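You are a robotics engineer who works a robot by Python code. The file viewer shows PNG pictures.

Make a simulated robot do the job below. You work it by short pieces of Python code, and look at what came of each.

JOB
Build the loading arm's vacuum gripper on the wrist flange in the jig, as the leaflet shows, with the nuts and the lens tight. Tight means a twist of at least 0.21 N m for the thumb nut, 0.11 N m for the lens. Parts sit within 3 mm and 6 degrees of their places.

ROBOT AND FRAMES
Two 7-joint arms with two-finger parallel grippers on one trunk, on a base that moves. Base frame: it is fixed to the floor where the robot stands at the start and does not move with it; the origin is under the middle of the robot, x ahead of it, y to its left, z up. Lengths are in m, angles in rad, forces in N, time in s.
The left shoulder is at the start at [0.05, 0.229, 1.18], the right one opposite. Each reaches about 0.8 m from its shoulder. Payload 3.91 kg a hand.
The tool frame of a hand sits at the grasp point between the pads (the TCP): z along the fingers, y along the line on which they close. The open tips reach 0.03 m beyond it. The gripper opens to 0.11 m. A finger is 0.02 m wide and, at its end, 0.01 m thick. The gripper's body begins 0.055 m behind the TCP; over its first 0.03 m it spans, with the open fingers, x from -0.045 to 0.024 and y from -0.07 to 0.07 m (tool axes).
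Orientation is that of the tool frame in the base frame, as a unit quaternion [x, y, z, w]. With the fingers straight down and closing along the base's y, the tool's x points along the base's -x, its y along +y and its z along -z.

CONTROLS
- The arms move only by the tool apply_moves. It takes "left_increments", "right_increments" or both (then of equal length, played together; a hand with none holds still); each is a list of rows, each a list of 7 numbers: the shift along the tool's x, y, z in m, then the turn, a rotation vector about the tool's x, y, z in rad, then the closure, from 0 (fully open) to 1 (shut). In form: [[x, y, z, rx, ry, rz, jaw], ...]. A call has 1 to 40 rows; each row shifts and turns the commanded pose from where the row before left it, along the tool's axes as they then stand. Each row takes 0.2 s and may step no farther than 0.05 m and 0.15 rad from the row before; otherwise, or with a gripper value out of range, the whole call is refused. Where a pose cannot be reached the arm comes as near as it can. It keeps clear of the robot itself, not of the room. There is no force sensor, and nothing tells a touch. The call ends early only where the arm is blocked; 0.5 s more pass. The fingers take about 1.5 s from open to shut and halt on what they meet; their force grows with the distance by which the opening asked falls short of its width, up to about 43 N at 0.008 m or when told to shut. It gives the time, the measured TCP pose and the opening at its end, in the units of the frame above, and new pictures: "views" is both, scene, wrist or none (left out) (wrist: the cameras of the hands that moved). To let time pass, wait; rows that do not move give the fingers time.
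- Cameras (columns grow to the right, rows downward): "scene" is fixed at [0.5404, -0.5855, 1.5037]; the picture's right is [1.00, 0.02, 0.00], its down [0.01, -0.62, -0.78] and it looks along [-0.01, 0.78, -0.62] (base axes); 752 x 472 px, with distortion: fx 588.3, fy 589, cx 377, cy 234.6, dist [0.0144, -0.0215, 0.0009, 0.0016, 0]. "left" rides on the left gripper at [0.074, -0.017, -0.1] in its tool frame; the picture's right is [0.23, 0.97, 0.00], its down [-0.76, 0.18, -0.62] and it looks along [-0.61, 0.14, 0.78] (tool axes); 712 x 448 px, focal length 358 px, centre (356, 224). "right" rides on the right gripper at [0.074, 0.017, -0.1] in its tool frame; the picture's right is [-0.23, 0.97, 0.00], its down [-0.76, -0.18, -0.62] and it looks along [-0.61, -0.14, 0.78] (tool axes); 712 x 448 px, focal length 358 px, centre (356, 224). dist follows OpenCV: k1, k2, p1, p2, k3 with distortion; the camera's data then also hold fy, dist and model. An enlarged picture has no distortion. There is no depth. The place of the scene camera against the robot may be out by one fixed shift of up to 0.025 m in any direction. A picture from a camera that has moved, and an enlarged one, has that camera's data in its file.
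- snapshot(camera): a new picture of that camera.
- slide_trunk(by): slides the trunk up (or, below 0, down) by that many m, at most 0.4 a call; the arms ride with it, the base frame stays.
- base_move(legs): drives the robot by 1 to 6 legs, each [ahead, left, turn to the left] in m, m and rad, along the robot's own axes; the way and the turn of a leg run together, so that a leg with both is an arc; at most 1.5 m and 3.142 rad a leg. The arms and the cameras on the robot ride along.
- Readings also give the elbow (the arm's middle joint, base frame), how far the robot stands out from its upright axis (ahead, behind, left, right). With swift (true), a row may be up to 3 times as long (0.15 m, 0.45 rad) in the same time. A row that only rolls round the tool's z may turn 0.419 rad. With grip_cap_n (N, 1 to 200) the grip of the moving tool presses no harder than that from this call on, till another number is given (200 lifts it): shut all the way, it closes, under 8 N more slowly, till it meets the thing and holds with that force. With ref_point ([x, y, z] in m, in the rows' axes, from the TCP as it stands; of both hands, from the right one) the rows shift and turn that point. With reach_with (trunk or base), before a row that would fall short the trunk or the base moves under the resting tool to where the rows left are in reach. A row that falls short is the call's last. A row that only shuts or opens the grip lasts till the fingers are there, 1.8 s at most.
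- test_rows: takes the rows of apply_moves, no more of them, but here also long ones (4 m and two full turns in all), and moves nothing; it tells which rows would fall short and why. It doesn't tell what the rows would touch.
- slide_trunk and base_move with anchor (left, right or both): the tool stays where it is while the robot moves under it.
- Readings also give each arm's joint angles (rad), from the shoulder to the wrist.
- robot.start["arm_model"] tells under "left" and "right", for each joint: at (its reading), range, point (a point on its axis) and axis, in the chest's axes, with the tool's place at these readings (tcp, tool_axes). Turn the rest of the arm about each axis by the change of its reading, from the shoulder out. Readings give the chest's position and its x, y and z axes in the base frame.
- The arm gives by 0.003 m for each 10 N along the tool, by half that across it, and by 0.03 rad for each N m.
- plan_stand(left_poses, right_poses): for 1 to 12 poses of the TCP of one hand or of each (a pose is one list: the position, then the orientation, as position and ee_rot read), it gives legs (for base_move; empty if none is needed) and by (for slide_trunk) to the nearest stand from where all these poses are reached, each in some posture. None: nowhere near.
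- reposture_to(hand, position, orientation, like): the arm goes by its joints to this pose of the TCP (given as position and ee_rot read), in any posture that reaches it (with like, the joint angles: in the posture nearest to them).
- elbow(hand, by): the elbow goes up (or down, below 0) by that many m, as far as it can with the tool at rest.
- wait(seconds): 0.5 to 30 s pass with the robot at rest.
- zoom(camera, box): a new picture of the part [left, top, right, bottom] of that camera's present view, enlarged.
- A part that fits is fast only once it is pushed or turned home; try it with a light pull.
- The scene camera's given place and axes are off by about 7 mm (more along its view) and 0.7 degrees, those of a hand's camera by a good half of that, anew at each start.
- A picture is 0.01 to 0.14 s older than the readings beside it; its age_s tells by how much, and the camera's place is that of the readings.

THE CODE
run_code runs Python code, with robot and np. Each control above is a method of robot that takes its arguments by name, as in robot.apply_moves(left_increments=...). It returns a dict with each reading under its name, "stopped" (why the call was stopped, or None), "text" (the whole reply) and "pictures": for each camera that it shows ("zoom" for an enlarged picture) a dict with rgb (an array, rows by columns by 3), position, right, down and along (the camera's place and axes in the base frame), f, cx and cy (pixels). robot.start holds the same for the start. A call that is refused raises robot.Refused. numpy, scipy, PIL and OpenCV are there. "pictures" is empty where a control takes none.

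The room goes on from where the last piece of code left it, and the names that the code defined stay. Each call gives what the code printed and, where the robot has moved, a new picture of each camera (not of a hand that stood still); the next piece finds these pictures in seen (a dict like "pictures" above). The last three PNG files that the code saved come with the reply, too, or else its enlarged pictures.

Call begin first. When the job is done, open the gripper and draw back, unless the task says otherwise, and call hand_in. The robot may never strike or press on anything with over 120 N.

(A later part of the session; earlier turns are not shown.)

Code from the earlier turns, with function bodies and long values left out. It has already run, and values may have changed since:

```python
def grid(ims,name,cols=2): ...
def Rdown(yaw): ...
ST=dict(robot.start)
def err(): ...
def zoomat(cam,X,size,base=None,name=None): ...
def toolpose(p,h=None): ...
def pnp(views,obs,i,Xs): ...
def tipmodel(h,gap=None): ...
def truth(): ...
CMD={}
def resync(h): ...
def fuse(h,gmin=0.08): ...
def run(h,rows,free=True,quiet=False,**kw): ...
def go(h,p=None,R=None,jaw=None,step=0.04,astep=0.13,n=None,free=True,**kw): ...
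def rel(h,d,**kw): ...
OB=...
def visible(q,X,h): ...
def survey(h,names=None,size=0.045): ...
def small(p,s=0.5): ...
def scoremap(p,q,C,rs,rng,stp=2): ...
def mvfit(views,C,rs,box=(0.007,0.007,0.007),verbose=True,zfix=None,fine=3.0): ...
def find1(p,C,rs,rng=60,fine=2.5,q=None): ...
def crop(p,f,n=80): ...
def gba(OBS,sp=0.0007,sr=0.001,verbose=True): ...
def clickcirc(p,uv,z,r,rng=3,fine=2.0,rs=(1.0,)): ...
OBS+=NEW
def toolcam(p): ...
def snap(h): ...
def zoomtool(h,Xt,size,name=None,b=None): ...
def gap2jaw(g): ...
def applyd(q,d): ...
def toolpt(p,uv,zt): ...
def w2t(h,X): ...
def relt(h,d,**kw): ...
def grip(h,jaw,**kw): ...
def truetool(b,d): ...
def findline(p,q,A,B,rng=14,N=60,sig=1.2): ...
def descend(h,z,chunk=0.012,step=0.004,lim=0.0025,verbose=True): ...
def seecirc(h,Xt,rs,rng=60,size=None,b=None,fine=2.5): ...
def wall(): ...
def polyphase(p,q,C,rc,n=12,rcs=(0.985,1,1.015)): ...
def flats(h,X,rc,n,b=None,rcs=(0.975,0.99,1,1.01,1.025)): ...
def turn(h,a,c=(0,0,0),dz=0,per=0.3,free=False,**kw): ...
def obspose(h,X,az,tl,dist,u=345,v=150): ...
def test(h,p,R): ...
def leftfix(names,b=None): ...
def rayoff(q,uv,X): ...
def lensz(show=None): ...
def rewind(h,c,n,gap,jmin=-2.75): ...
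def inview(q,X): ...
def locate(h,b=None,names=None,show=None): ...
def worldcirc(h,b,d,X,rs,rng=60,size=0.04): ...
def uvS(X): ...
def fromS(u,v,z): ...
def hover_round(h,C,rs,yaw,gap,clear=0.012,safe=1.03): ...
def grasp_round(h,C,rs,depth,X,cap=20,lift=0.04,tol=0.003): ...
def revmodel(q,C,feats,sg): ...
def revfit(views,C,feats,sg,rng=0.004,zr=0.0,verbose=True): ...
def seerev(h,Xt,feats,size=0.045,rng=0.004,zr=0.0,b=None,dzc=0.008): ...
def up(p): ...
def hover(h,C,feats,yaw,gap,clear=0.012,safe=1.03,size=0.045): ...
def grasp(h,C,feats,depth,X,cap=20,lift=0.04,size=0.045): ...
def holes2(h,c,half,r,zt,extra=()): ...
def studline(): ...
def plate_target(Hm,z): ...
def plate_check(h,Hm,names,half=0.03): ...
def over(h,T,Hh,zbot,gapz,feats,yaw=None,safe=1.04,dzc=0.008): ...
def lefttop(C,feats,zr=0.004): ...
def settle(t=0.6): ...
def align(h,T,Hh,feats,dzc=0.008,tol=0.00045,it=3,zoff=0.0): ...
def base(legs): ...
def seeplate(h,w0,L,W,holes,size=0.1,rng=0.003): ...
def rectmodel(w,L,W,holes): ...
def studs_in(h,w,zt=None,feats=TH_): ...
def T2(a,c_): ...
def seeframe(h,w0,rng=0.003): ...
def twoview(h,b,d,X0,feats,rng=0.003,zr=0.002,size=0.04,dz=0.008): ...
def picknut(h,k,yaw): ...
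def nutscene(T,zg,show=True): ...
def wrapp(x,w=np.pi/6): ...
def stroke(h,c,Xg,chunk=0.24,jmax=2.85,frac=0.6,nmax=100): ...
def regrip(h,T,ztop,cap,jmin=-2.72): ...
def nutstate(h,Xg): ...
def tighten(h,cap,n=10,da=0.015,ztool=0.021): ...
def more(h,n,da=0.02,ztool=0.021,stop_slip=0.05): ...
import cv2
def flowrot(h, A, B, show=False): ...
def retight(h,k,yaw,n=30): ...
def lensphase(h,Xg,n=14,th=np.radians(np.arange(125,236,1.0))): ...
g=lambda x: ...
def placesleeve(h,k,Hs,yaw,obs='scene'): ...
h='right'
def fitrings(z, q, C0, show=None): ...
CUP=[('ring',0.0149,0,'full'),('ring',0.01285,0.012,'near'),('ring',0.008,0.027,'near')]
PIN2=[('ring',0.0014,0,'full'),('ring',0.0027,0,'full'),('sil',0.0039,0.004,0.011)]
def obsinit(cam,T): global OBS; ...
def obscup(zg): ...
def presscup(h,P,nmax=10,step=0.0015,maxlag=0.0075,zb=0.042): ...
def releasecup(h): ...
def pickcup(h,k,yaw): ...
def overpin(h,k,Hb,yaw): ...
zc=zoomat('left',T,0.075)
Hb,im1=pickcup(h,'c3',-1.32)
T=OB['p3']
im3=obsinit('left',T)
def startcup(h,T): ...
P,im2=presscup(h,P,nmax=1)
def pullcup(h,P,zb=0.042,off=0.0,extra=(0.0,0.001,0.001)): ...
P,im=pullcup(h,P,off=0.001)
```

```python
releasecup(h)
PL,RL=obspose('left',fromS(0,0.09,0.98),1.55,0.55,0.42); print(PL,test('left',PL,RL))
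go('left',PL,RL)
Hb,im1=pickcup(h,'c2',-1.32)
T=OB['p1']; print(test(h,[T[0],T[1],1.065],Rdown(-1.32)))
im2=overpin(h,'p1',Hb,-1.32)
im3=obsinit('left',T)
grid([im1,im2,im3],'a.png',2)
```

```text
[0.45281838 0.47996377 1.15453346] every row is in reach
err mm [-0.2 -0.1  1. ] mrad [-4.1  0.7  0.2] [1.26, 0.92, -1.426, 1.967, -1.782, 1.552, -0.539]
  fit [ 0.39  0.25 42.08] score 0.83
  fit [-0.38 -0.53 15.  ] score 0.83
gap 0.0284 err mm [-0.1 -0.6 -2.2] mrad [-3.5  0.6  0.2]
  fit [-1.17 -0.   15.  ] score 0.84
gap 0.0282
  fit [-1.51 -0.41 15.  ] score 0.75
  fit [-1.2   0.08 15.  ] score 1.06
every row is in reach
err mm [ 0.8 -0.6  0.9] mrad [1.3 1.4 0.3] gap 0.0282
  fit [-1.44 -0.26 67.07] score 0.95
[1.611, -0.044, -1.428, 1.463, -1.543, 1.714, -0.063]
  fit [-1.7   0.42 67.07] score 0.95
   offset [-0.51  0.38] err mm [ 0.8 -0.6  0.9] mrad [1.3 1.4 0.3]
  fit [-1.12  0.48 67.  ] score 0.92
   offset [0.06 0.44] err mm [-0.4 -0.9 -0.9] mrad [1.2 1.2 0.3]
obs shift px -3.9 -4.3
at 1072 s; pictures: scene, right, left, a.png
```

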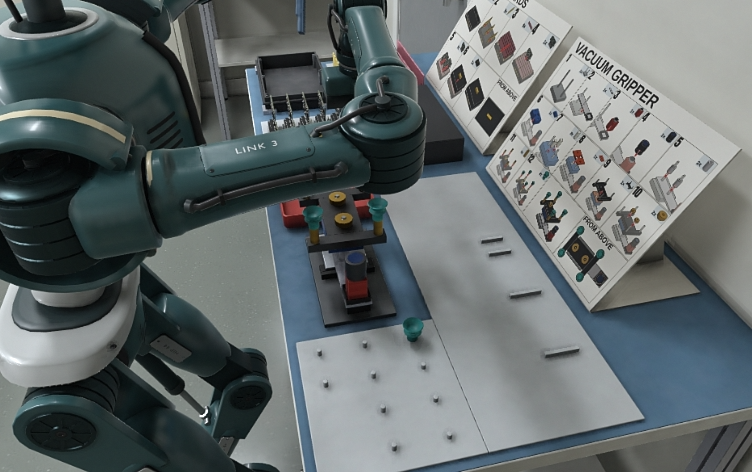

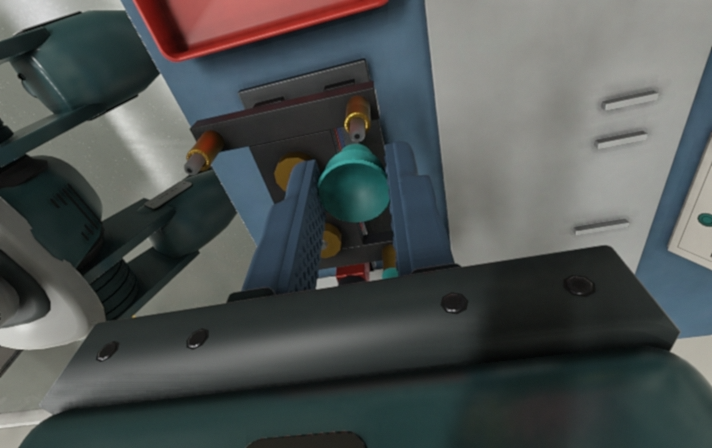

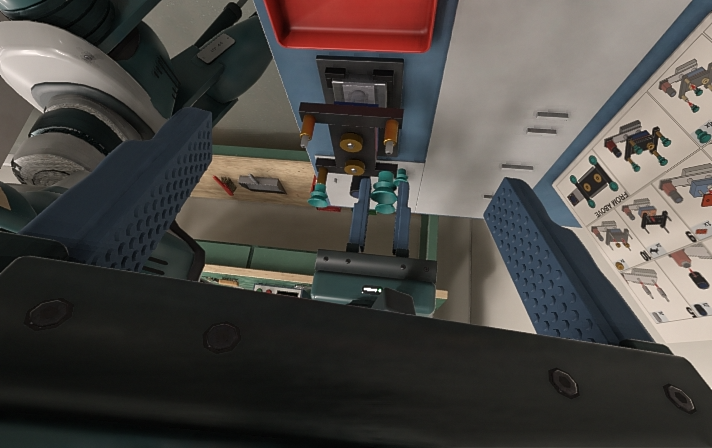

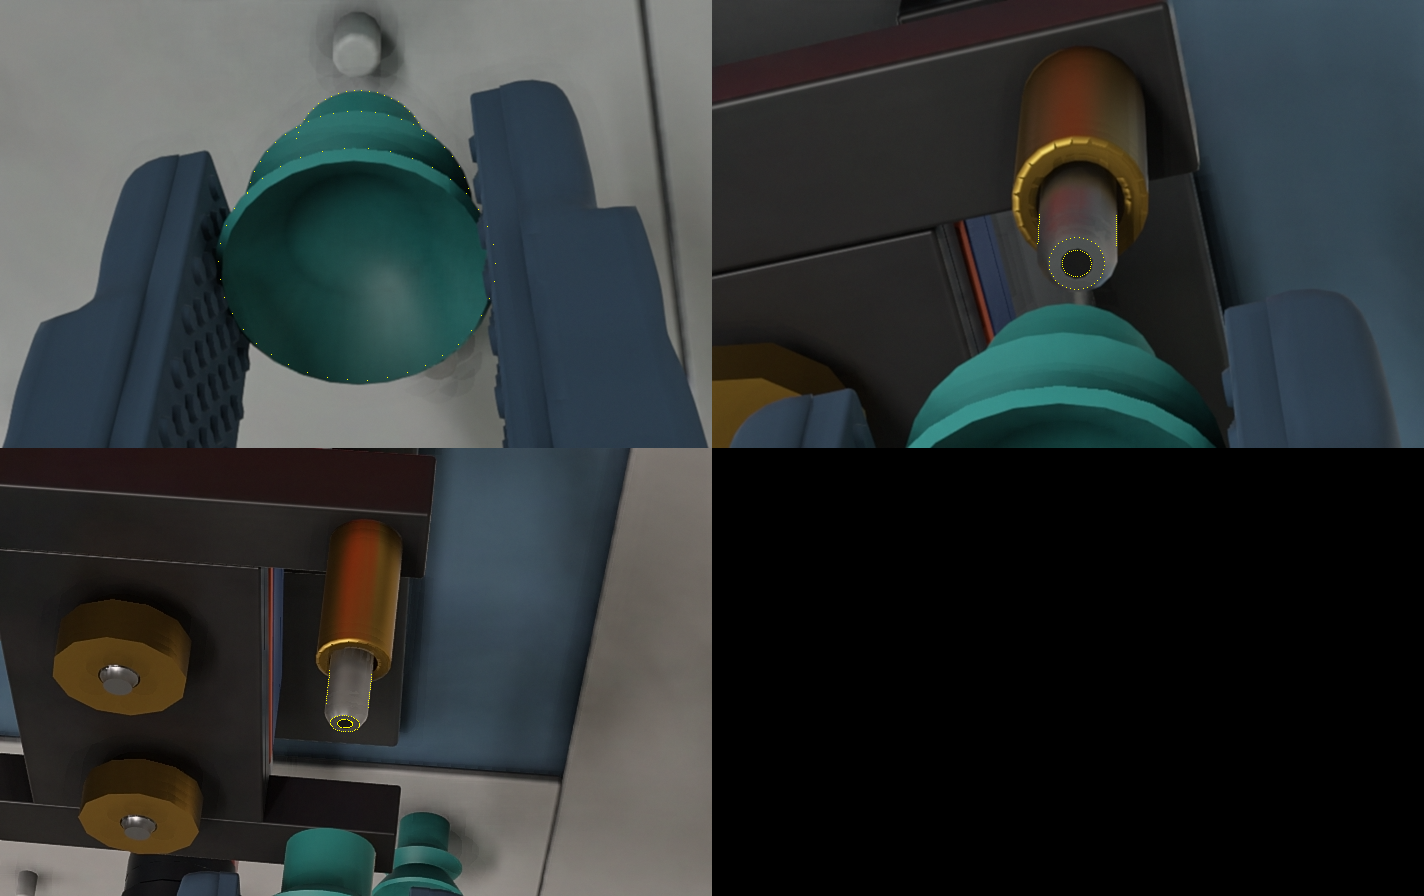

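```python
Xz,imz=seerev(h,Hb,CUP,size=0.05,rng=0.002,zr=0.003)
Hb2=(Xz+Hb)/2 if abs(Xz[2]-0.015)<0.0025 else Hb
e,im1=align(h,T,Hb2,PIN2,tol=0.00045,it=4); assert np.hypot(*e)<0.0009
P,im=startcup(h,T)
grip(h,1.0,grip_cap_n=26)
P,im2=presscup(h,P,nmax=12,maxlag=0.0078)
grid([imz,im,im2],'a.png',2)
```

```text
fit [ 0.32  0.35 12.1 ] score 0.98
  fit [-1.16  0.52 67.  ] score 0.95
   offset [0.02 0.48] err mm [-0.4 -0.9 -0.9] mrad [1.2 1.2 0.3]
  fit [-0.96 -0.47 66.98] score 0.93
   offset [ 0.23 -0.51] err mm [ 0.4 -0.1 -0.3] mrad [1.1 1.1 0.3]
  fit [-0.93 -0.48 66.96] score 0.93
   offset [ 0.26 -0.52] err mm [ 1.  -0.3 -0.3] mrad [1.  1.1 0.2]
  fit [-1.15  0.54 66.86] score 0.94
   offset [0.04 0.5 ] err mm [ 0.2 -0.9 -1.2] mrad [0.9 1.  0.2]
[(1.0288, 0.8, -0.6, -1.2)]
[ 0.73  0.16 29.91] [-0.04 -0.01] err mm [ 0.8 -0.6 -1.2] mrad [0.8 0.9 0.2]
cmd bottom -0.0 cup bottom 2.0 [0.47 0.1 ] frame [ 0.01 -0.01] err mm [-0.   0.1  0.2] mrad [0.5 3.7 0.2]
cmd bottom -2.0 cup bottom -0.1 [0.38 0.08] frame [ 0.01 -0.  ] err mm [-0.3 -0.1 -0.9] mrad [0.5 3.7 0.2]
cmd bottom -4.0 cup bottom -1.7 [0.31 0.07] frame [ 0.03 -0.05] err mm [ 0.3 -0.3  0.2] mrad [0.8 0.9 0.2]
cmd bottom -6.0 cup bottom -3.6 [0.13 0.03] frame [ 0.08 -0.1 ] err mm [-0.3 -1.5 -0.1] mrad [-0.8  2.1  0.2]
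cmd bottom -7.5 cup bottom -4.9 [0.07 0.01] frame [ 0.14 -0.14] err mm [ 0.7 -0.2  0.9] mrad [0.8 0.9 0.2] 0.0278
cmd bottom -9.0 cup bottom -6.5 [0.01 0.  ] frame [ 0.11 -0.11] err mm [ 0.5 -1.5  0.4] mrad [0.8 0.9 0.2] 0.0278
cmd bottom -10.5 cup bottom -7.3 [0.11 0.02] frame [ 0.16 -0.23] err mm [ 0.6 -0.6  0.7] mrad [0.8 0.9 0.2] 0.0278
cmd bottom -12.0 cup bottom -7.8 [0.19 0.04] frame [ 0.23 -0.24] err mm [ 0.6 -0.6  1.8] mrad [0.8 0.9 0.2] 0.0278
cmd bottom -13.5 cup bottom -8.2 [0.23 0.05] frame [ 0.31 -0.28] err mm [-0.9 -0.3  3.3] mrad [0.8 0.9 0.2] 0.0278
cmd bottom -15.0 cup bottom -9.1 [0.29 0.06] frame [ 0.39 -0.37] err mm [0.2 0.1 5.3] mrad [0.8 0.9 0.2] 0.0278
cmd bottom -16.5 cup bottom -11.2 [0.17 0.04] frame [ 0.36 -0.28] err mm [-0.5 -0.2  3.4] mrad [0.8 0.9 0.2] 0.0278
cmd bottom -18.0 cup bottom -13.0 [0.27 0.06] frame [ 0.36 -0.36] err mm [ 0.5 -0.2  4.1] mrad [0.8 0.9 0.2] 0.0278
cmd bottom -19.5 cup bottom -13.8 [0.37 0.08] frame [ 0.4  -0.47] err mm [ 0.5 -0.2  5.4] mrad [0.8 0.9 0.2] 0.0278
cmd bottom -21.0 cup bottom -14.0 [0.56 0.12] frame [ 0.52 -0.58] err mm [ 0.5 -0.2  6.8] mrad [0.8 0.9 0.2] 0.0278
cmd bottom -22.5 cup bottom -14.2 [0.64 0.14] frame [ 0.67 -0.61] err mm [ 0.5 -0.2  8.2] mrad [ 2.4 -0.3  0.2] 0.0278
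at 1084 s; pictures: scene, right, a.png
```

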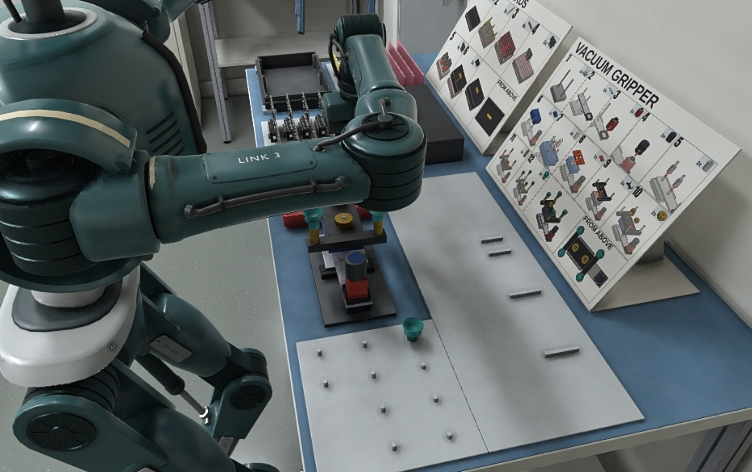

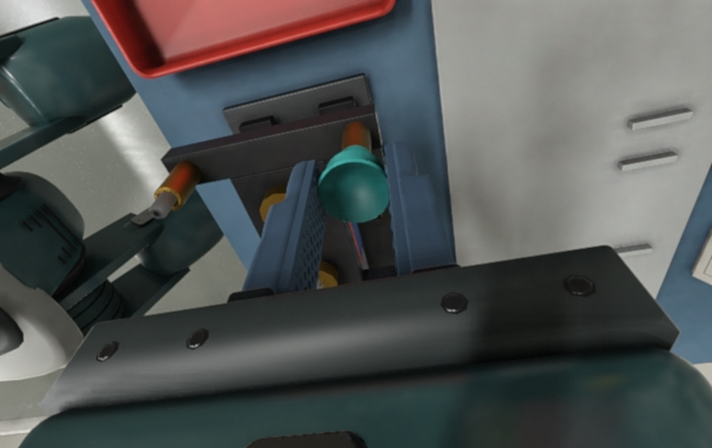

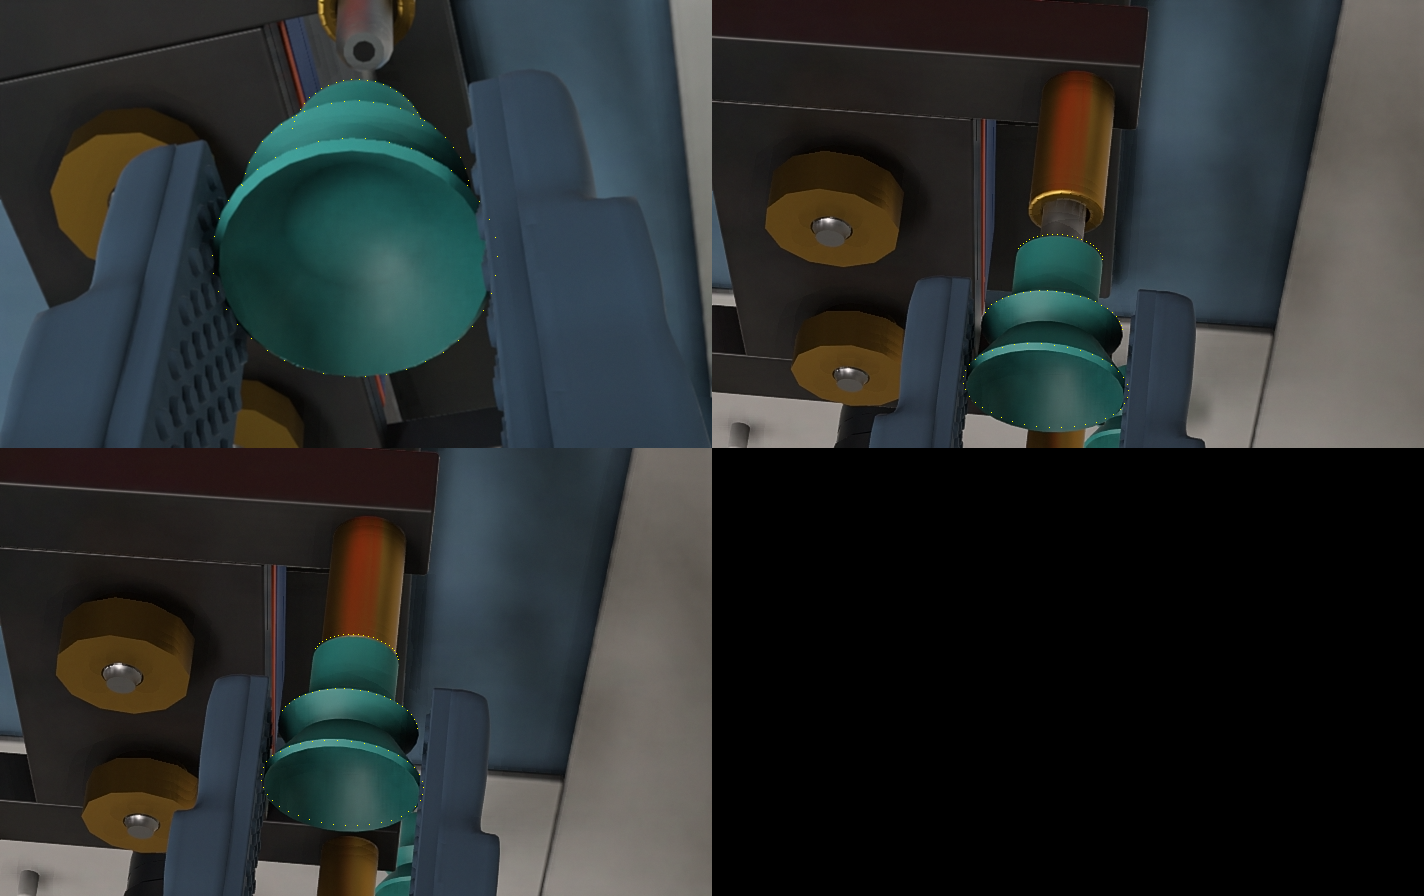

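```python
P,im=pullcup(h,P,off=0.0005)
assert P[2]-0.027-T[2]<-0.0128
releasecup(h)
Hb,im1=pickcup(h,'c1',-1.32)
Xz,imz=seerev(h,Hb,CUP,size=0.05,rng=0.003,zr=0.004)
Hb2=(Xz+Hb)/2
T=OB['p0']; print(test(h,[T[0],T[1],1.065],Rdown(-1.32)))
im2=overpin(h,'p0',Hb2,-1.32)
im3=obsinit('left',T)
grid([im,imz,im2,im3],'a.png',2)
```

```text
cmd bottom -14.7 cup bottom -13.5 [0.16 0.03] frame [ 0.19 -0.01] err mm [ 0.5 -0.2  0.6] mrad [2.1 2.5 0.2]
cmd bottom -13.7 cup bottom -13.5 [0.05 0.01] frame [ 0.09 -0.14] err mm [ 0.6 -0.1 -0.3] mrad [-3.6  1.8  0.2]
cmd bottom -12.7 cup bottom -13.9 [-0.08 -0.02] frame [-0.06 -0.49] err mm [ 0.5 -0.1 -1.1] mrad [-0.8  2.1  3. ]
err mm [ 0.4  1.2 -1.7] mrad [0.7 4.1 0.2] [1.367, 0.768, -1.55, 1.944, -1.749, 1.511, -0.394]
  fit [-1.42  0.41 41.86] score 0.8
  fit [ 8.2e-01 -1.0e-02  1.5e+01] score 0.83
gap 0.0283 err mm [-1.   0.1 -0.5] mrad [ 2.   2.4 -1.3]
  fit [ 0.48  0.11 15.  ] score 0.97
gap 0.0283
  fit [ 0.45  0.08 15.  ] score 0.9
  fit [ 0.37  0.12 15.  ] score 1.08
  fit [ 0.88  0.24 14.2 ] score 1.01
every row is in reach
err mm [ 1.6 -0.9  1.4] mrad [ 1.5  1.4 -2.4] gap 0.0283
  fit [ 1.69  0.51 67.11] score 0.9
[1.682, -0.042, -1.456, 1.777, -1.436, 1.655, 0.257]
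  fit [ 1.73  0.58 67.11] score 0.9
   offset [1.08 0.4 ] err mm [ 1.6 -0.9  1.4] mrad [ 1.5  1.4 -2.4]
  fit [ 0.27  0.15 67.18] score 0.88
   offset [-0.38 -0.03] err mm [ 0.4 -0.   0.8] mrad [-1.4  0.9 -2.2]
obs shift px -3.8 -0.1
at 1101 s; pictures: scene, right, a.png
```

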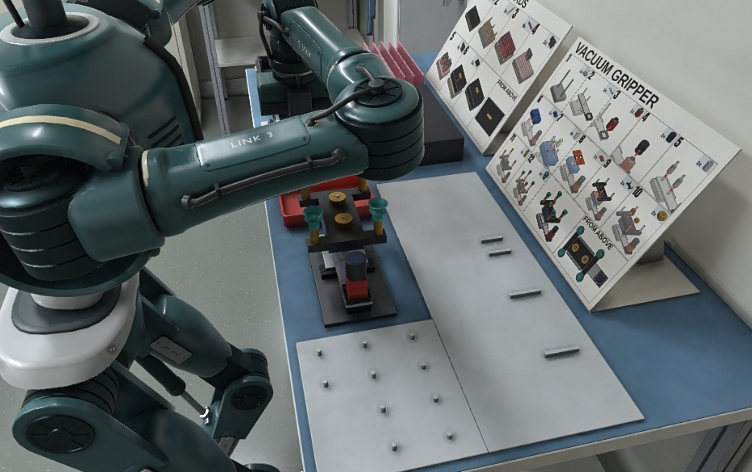

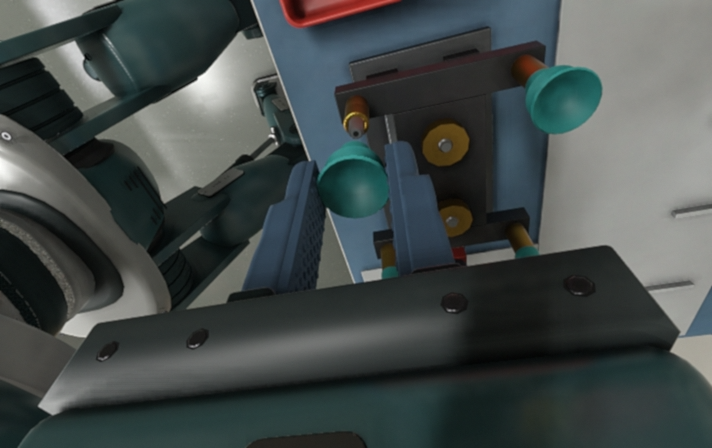

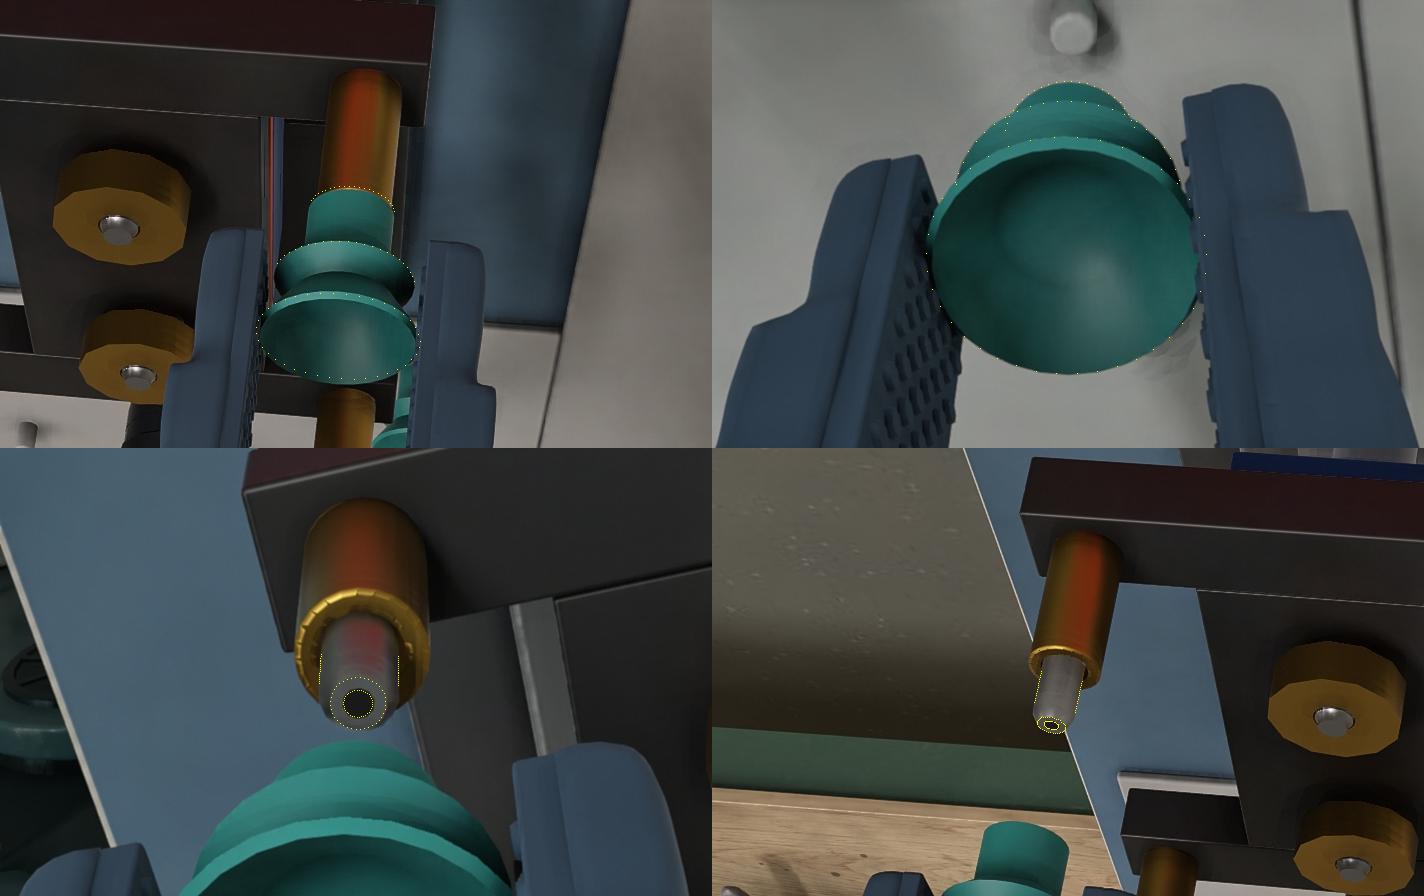

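```python
P,im=startcup(h,T)
grip(h,1.0,grip_cap_n=26)
P,im2=presscup(h,P,nmax=12,maxlag=0.0070)
print('pull')
P,im3=pullcup(h,P,off=0.0)
grid([im,im2,im3],'a.png',2)
```

```text
[(1.0288, -1.8, -0.6, -1.5)]
[-2.000e-01  1.000e-02  2.861e+01] [-0.03  0.01] err mm [-1.8 -0.6 -1.5] mrad [ 1.5  1.2 -2. ]
cmd bottom 0.0 cup bottom -0.3 [-1.03  0.07] frame [-0.   -0.03] err mm [ 0.2 -0.  -1. ] mrad [ 1.5  1.2 -2. ]
cmd bottom -2.0 cup bottom -1.0 [-1.27  0.09] frame [ 0. -0.] err mm [0.3 0.1 0.9] mrad [1.5 1.2 0.8]
cmd bottom -4.0 cup bottom -1.5 [-0.78  0.05] frame [ 0.2 -0.1] err mm [0.6 0.1 2.7] mrad [1.5 1.2 0.8]
cmd bottom -6.0 cup bottom -4.4 [-0.52  0.03] frame [0.06 0.  ] err mm [0.4 1.5 0.7] mrad [-1.3  0.8  0.8]
cmd bottom -7.5 cup bottom -6.0 [-0.11  0.01] frame [ 0.24 -0.16] err mm [-0.3 -0.7  0.3] mrad [1.1 4.  0.8] 0.0276
cmd bottom -9.0 cup bottom -7.7 [-0.17  0.01] frame [ 0.24 -0.21] err mm [0.9 0.6 1. ] mrad [1.5 1.2 0.8] 0.0276
cmd bottom -10.5 cup bottom -8.0 [-0.19  0.01] frame [ 0.28 -0.21] err mm [ 0.5 -0.6  1.9] mrad [1.5 1.2 0.8] 0.0276
cmd bottom -12.0 cup bottom -8.9 [-0.15  0.01] frame [ 0.33 -0.28] err mm [-0.3 -0.6  3.4] mrad [1.5 1.2 0.8] 0.0276
cmd bottom -13.5 cup bottom -9.9 [-0.08  0.  ] frame [ 0.4  -0.35] err mm [-0.3 -0.6  4.4] mrad [ 3.1 -0.   0.8] 0.0276
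cmd bottom -15.0 cup bottom -11.8 [-0.  0.] frame [ 0.41 -0.28] err mm [0.1 1.  2.7] mrad [1.5 1.2 0.8] 0.0276
cmd bottom -16.5 cup bottom -13.5 [-0.17  0.01] frame [ 0.34 -0.38] err mm [-0.6  0.6  2.6] mrad [1.5 1.2 0.8] 0.0276
cmd bottom -18.0 cup bottom -14.1 [-0.11  0.01] frame [ 0.39 -0.46] err mm [-0.7  0.6  3.8] mrad [ 3.1 -0.   0.8] 0.0276
cmd bottom -19.5 cup bottom -14.3 [-0.03  0.  ] frame [ 0.48 -0.51] err mm [-0.7  0.6  5.3] mrad [ 3.1 -0.   0.8] 0.0276
cmd bottom -21.0 cup bottom -14.6 [ 0.11 -0.01] frame [ 0.66 -0.69] err mm [-0.8  0.6  6.7] mrad [ 4.6 -1.3  0.8] 0.0276
pull
cmd bottom -14.6 cup bottom -13.9 [-0.19  0.01] frame [ 0.27 -0.16] err mm [-0.6  0.6  0.4] mrad [1.5 1.2 0.8]
cmd bottom -13.6 cup bottom -14.2 [-0.14  0.01] frame [ 0.32 -0.47] err mm [-0.5  0.7 -0.5] mrad [1.5 1.2 0.8]
cmd bottom -12.6 cup bottom -14.1 [-0.18  0.01] frame [ 0.17 -0.36] err mm [-0.5  0.7 -1.4] mrad [1.5 1.2 0.8]
at 1110 s; pictures: scene, right, a.png
```

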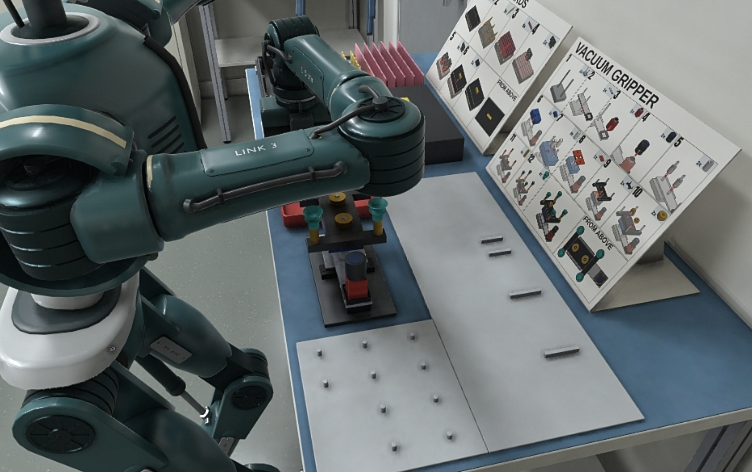

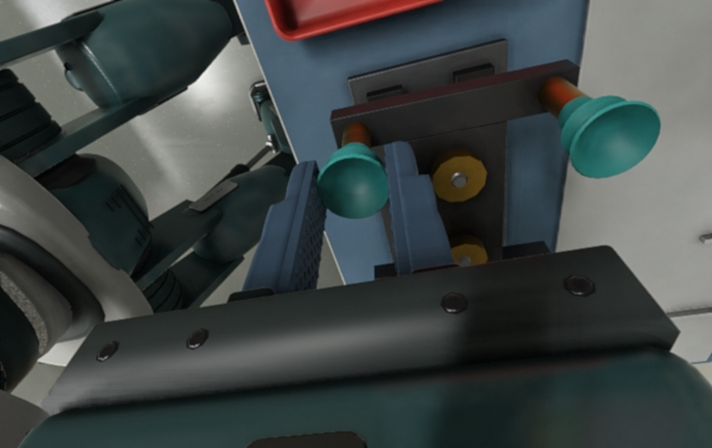

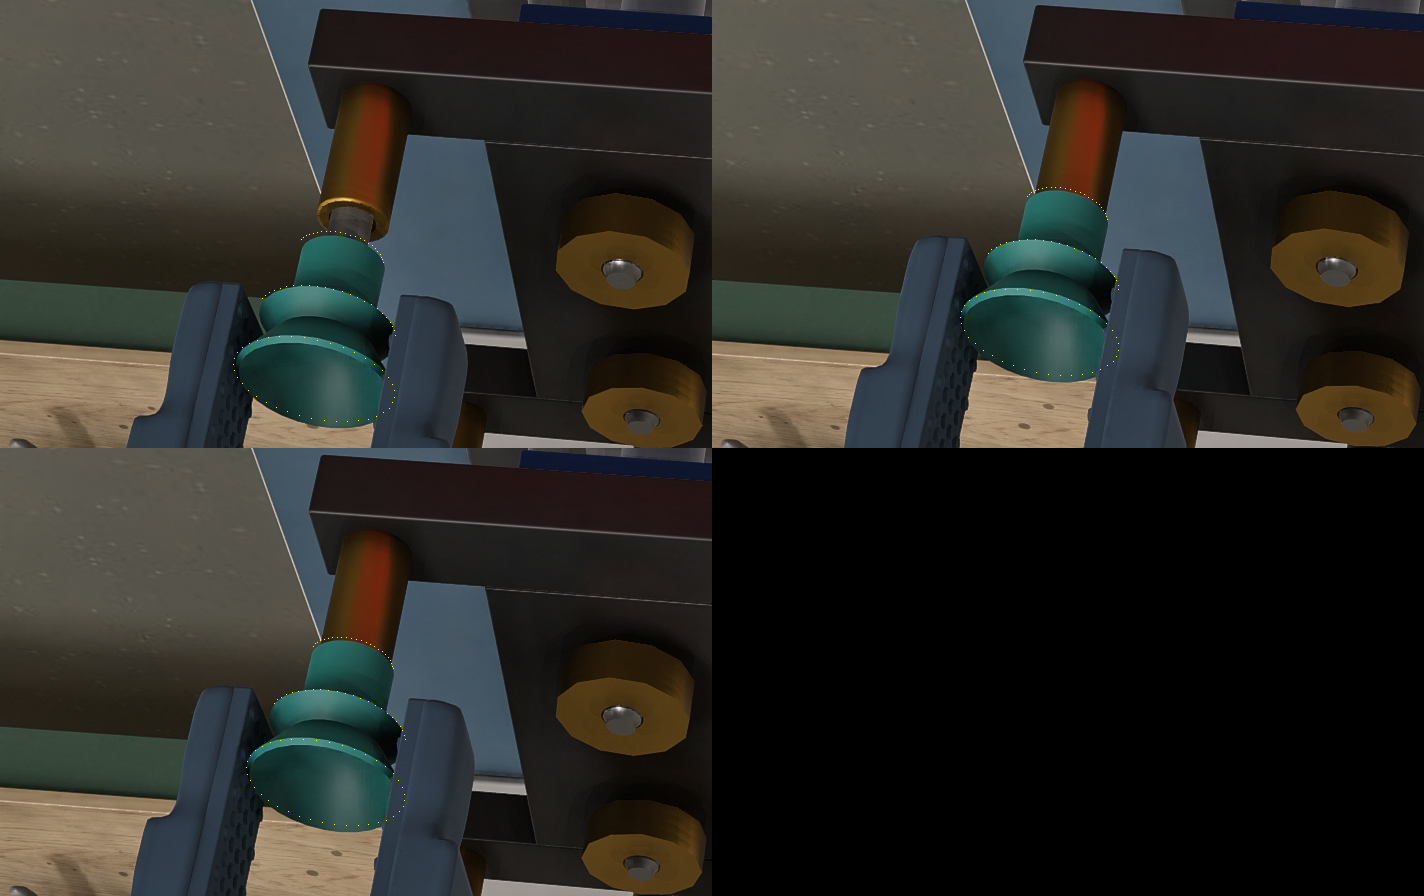

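```python
releasecup(h)
go(h,[CMD[h][0][0],CMD[h][0][1],1.10])
go(h,[0.50,-0.10,1.10],Rdown(-1.0)); go(h,[0.42,-0.33,1.10],Rdown(-0.8),jaw=0.0)
PL,RL=obspose('left',fromS(0,0.01,0.97),1.55,0.2,0.34); print(PL,test('left',PL,RL))
go('left',PL,RL); settle()
b=snap('left'); d=locate('left',b,names=['st1','st2'])
ims=[]
items=[('st1',OB['st1'],[('ring',0.003,0,'full')]),('st2',OB['st2'],[('ring',0.003,0,'full')]),('lens',fromS(0.0003,-0.0893,0.9524),[('ring',0.01147,0,'full')])]+[('cup'+k,np.array([OB[k][0],OB[k][1],0.9982]),CUP[:2]) for k in ['p0','p1','p2','p3']]
for k,X0,ft in items:
    X,im=twoview('left',b,d,X0,ft,rng=0.003,zr=0.0015,size=0.045,dz=0.006)
    print(k,[round(float(x)*1e3,1) for x in uvS(X)])
    ims+= [cv2.resize(im[0][:,130:580],(300,300)),cv2.resize(im[1][10:458,150:600],(300,300))]
grid(ims,'a.png',6)
```

```text
[0.47616477 0.2787793  1.15358149] every row is in reach
locate [ 0.1 -0.4 -0.1 -1.2 -0.2 -0.1] {'st1': 0.1, 'st2': 0.1}
st1 [0.3, 59.8, 960.6]
st2 [-0.2, 0.0, 960.7]
lens [0.0, -89.5, 952.1]
cupp0 [-47.3, 91.8, 998.8]
cupp1 [48.6, 90.1, 999.0]
cupp2 [46.4, -29.5, 998.7]
cupp3 [-49.6, -29.1, 998.7]
at 1120 s; pictures: scene, right, left, a.png
```

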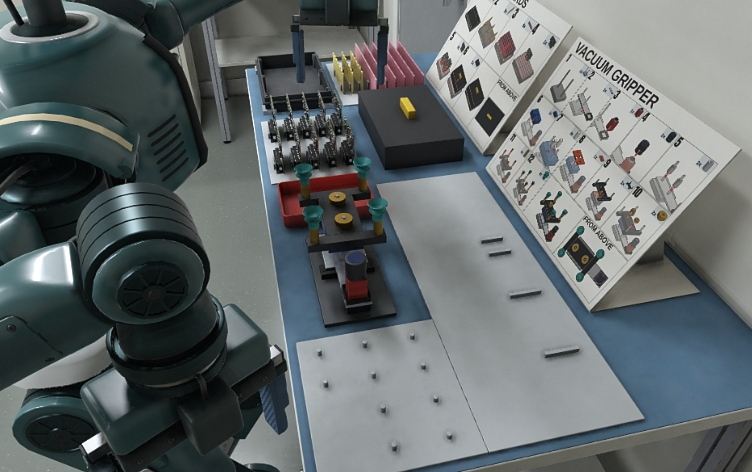

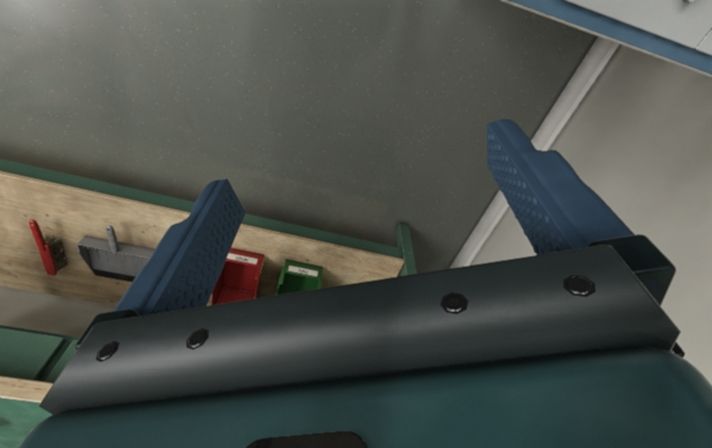

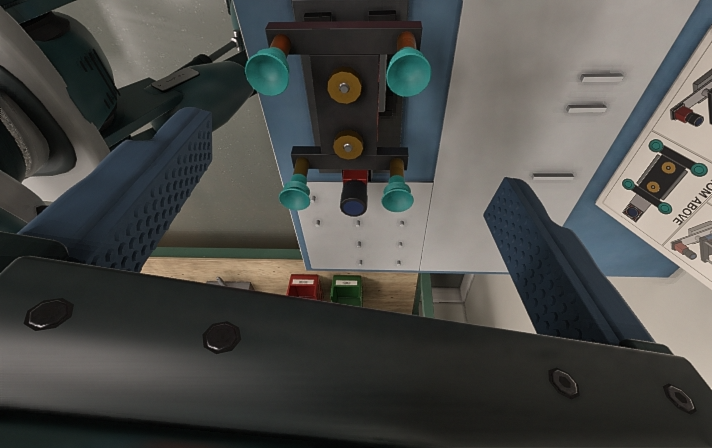

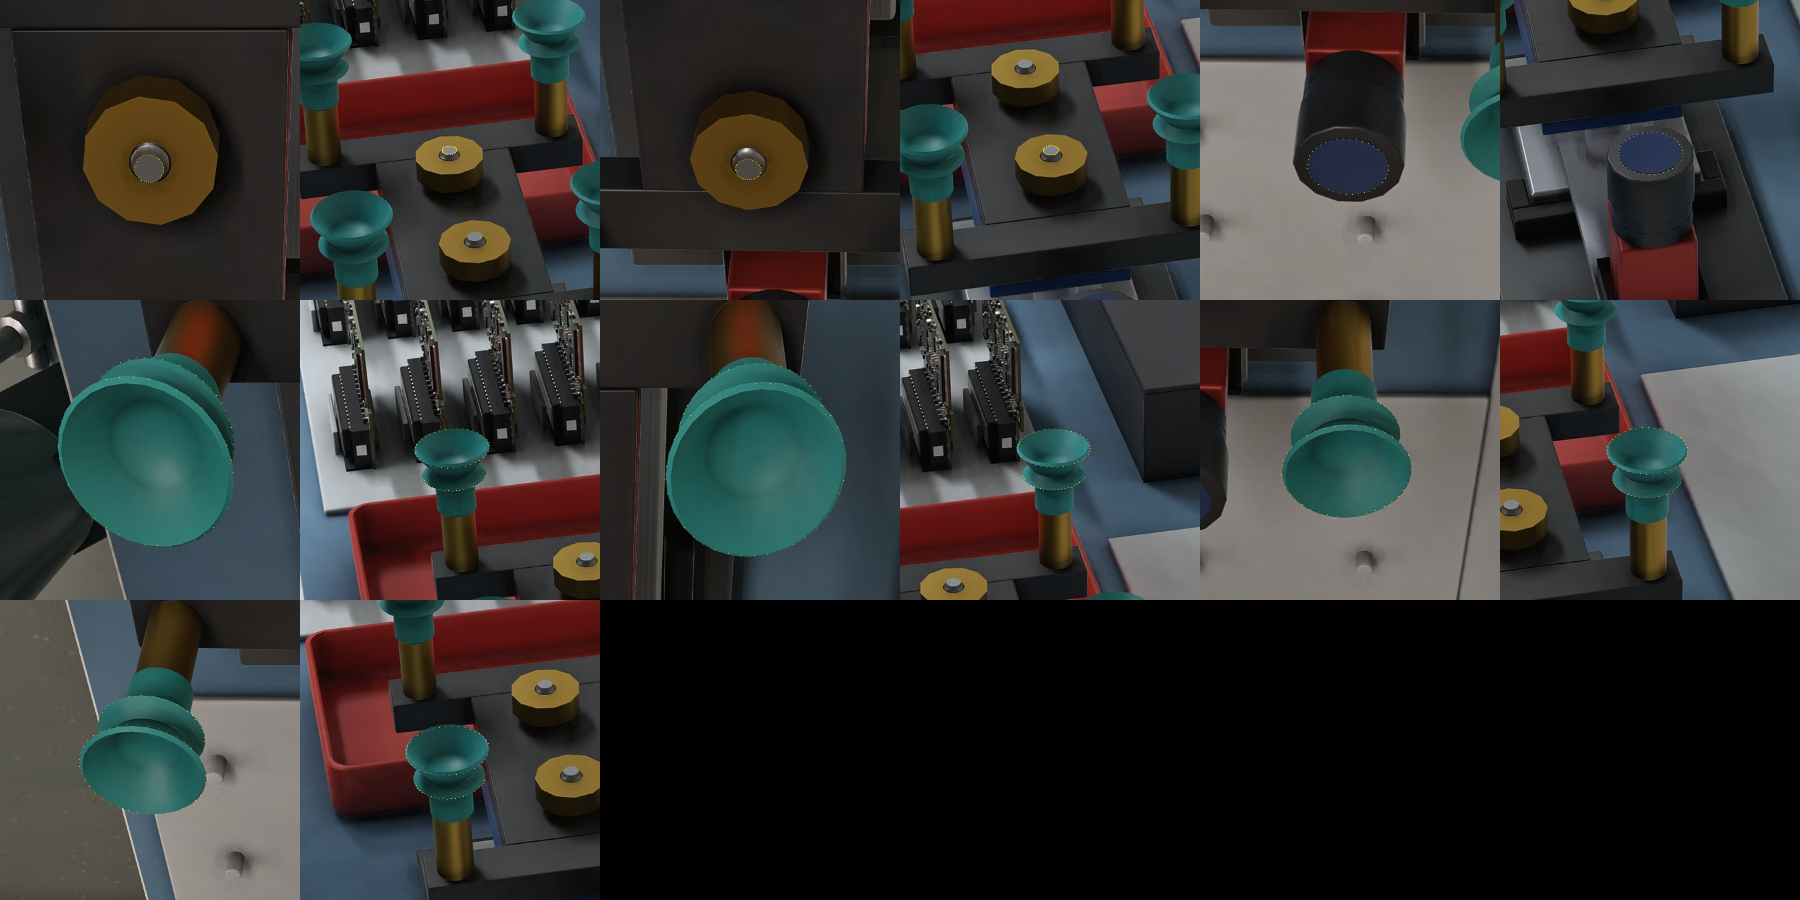

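```python
PL,RL=obspose('left',fromS(0,0.02,0.93),1.9,0.62,0.48); print(PL,test('left',PL,RL))
go('left',CMD['left'][0]+[0,0.1,0.03]); 
if PL[2]>1.07: go('left',PL,RL)
settle()
z1=zoomat('left',fromS(0,0.02,0.935),0.17)
z2=zoomat('scene',fromS(0,0.0,0.93),0.24)
now=robot.snapshot(camera='scene')['pictures']['scene']['rgb']; st=robot.start['pictures']['scene']['rgb']
grid([z1['rgb'][::-1,::-1].copy(),z2['rgb'],st,now],'a.png',2)
print(ST['left_finger_gap'],ST['right_finger_gap'],ST['left_position'],ST['right_position'])
```

```text
[0.36331056 0.45413089 1.11524794] every row is in reach
0.1098 0.1095 [0.3624, 0.4538, 1.1144] [0.4194, -0.3299, 1.0987]
at 1124 s; pictures: scene, left, a.png
```

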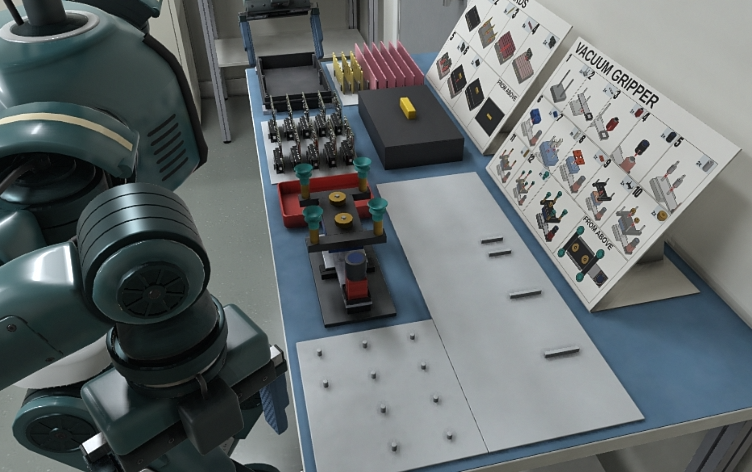

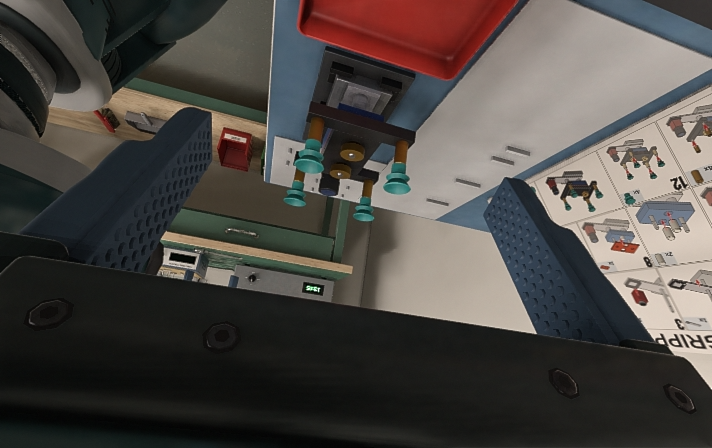

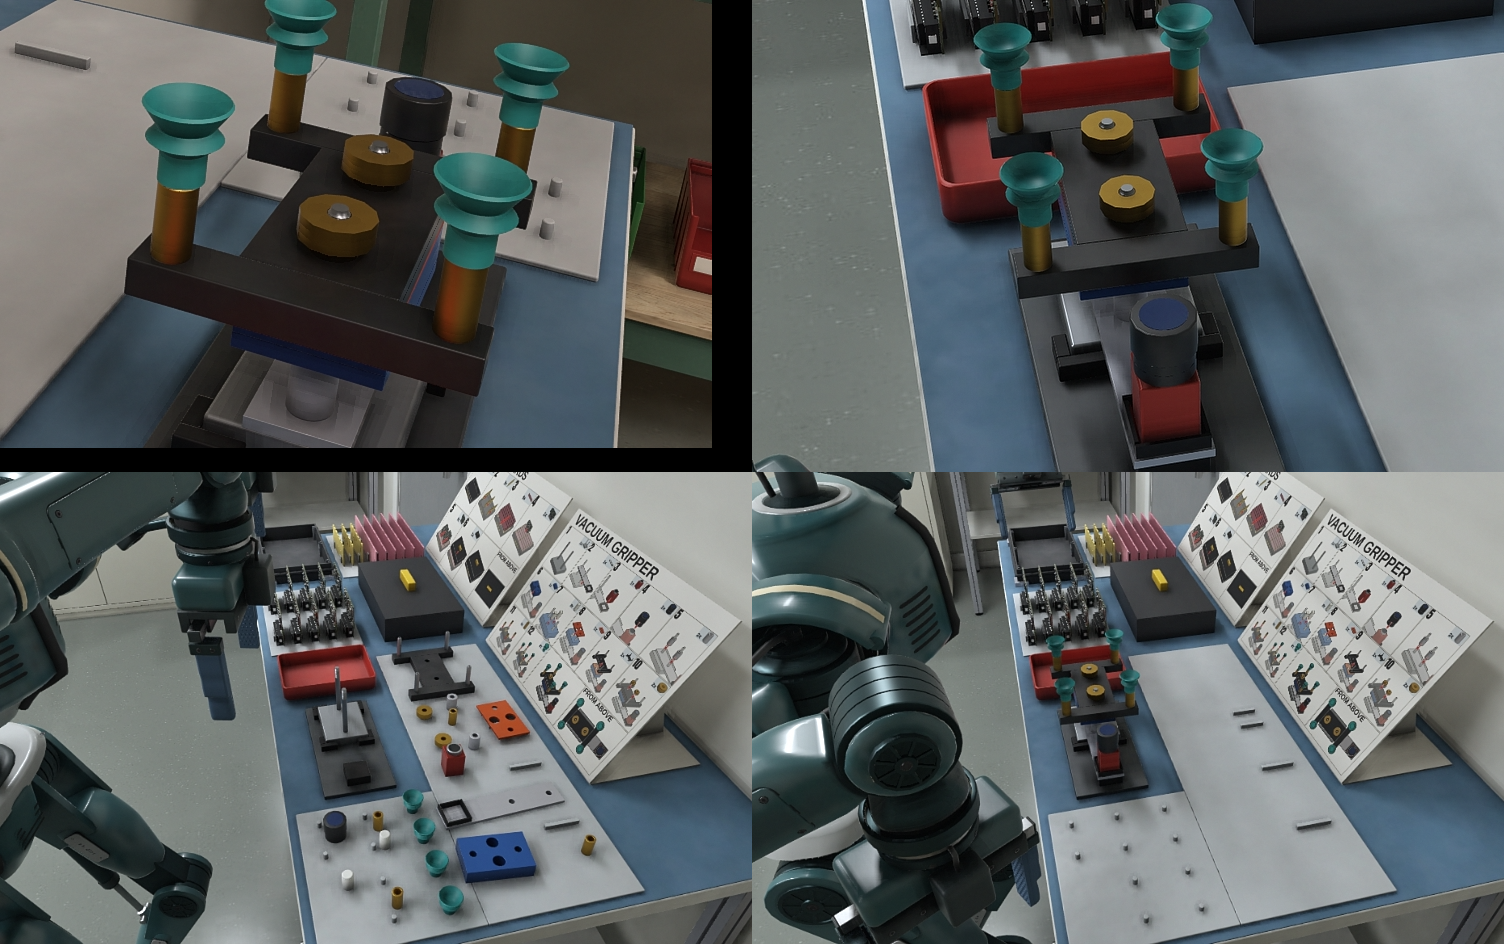

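Request:
hand_in()

```text
Handed in.
```

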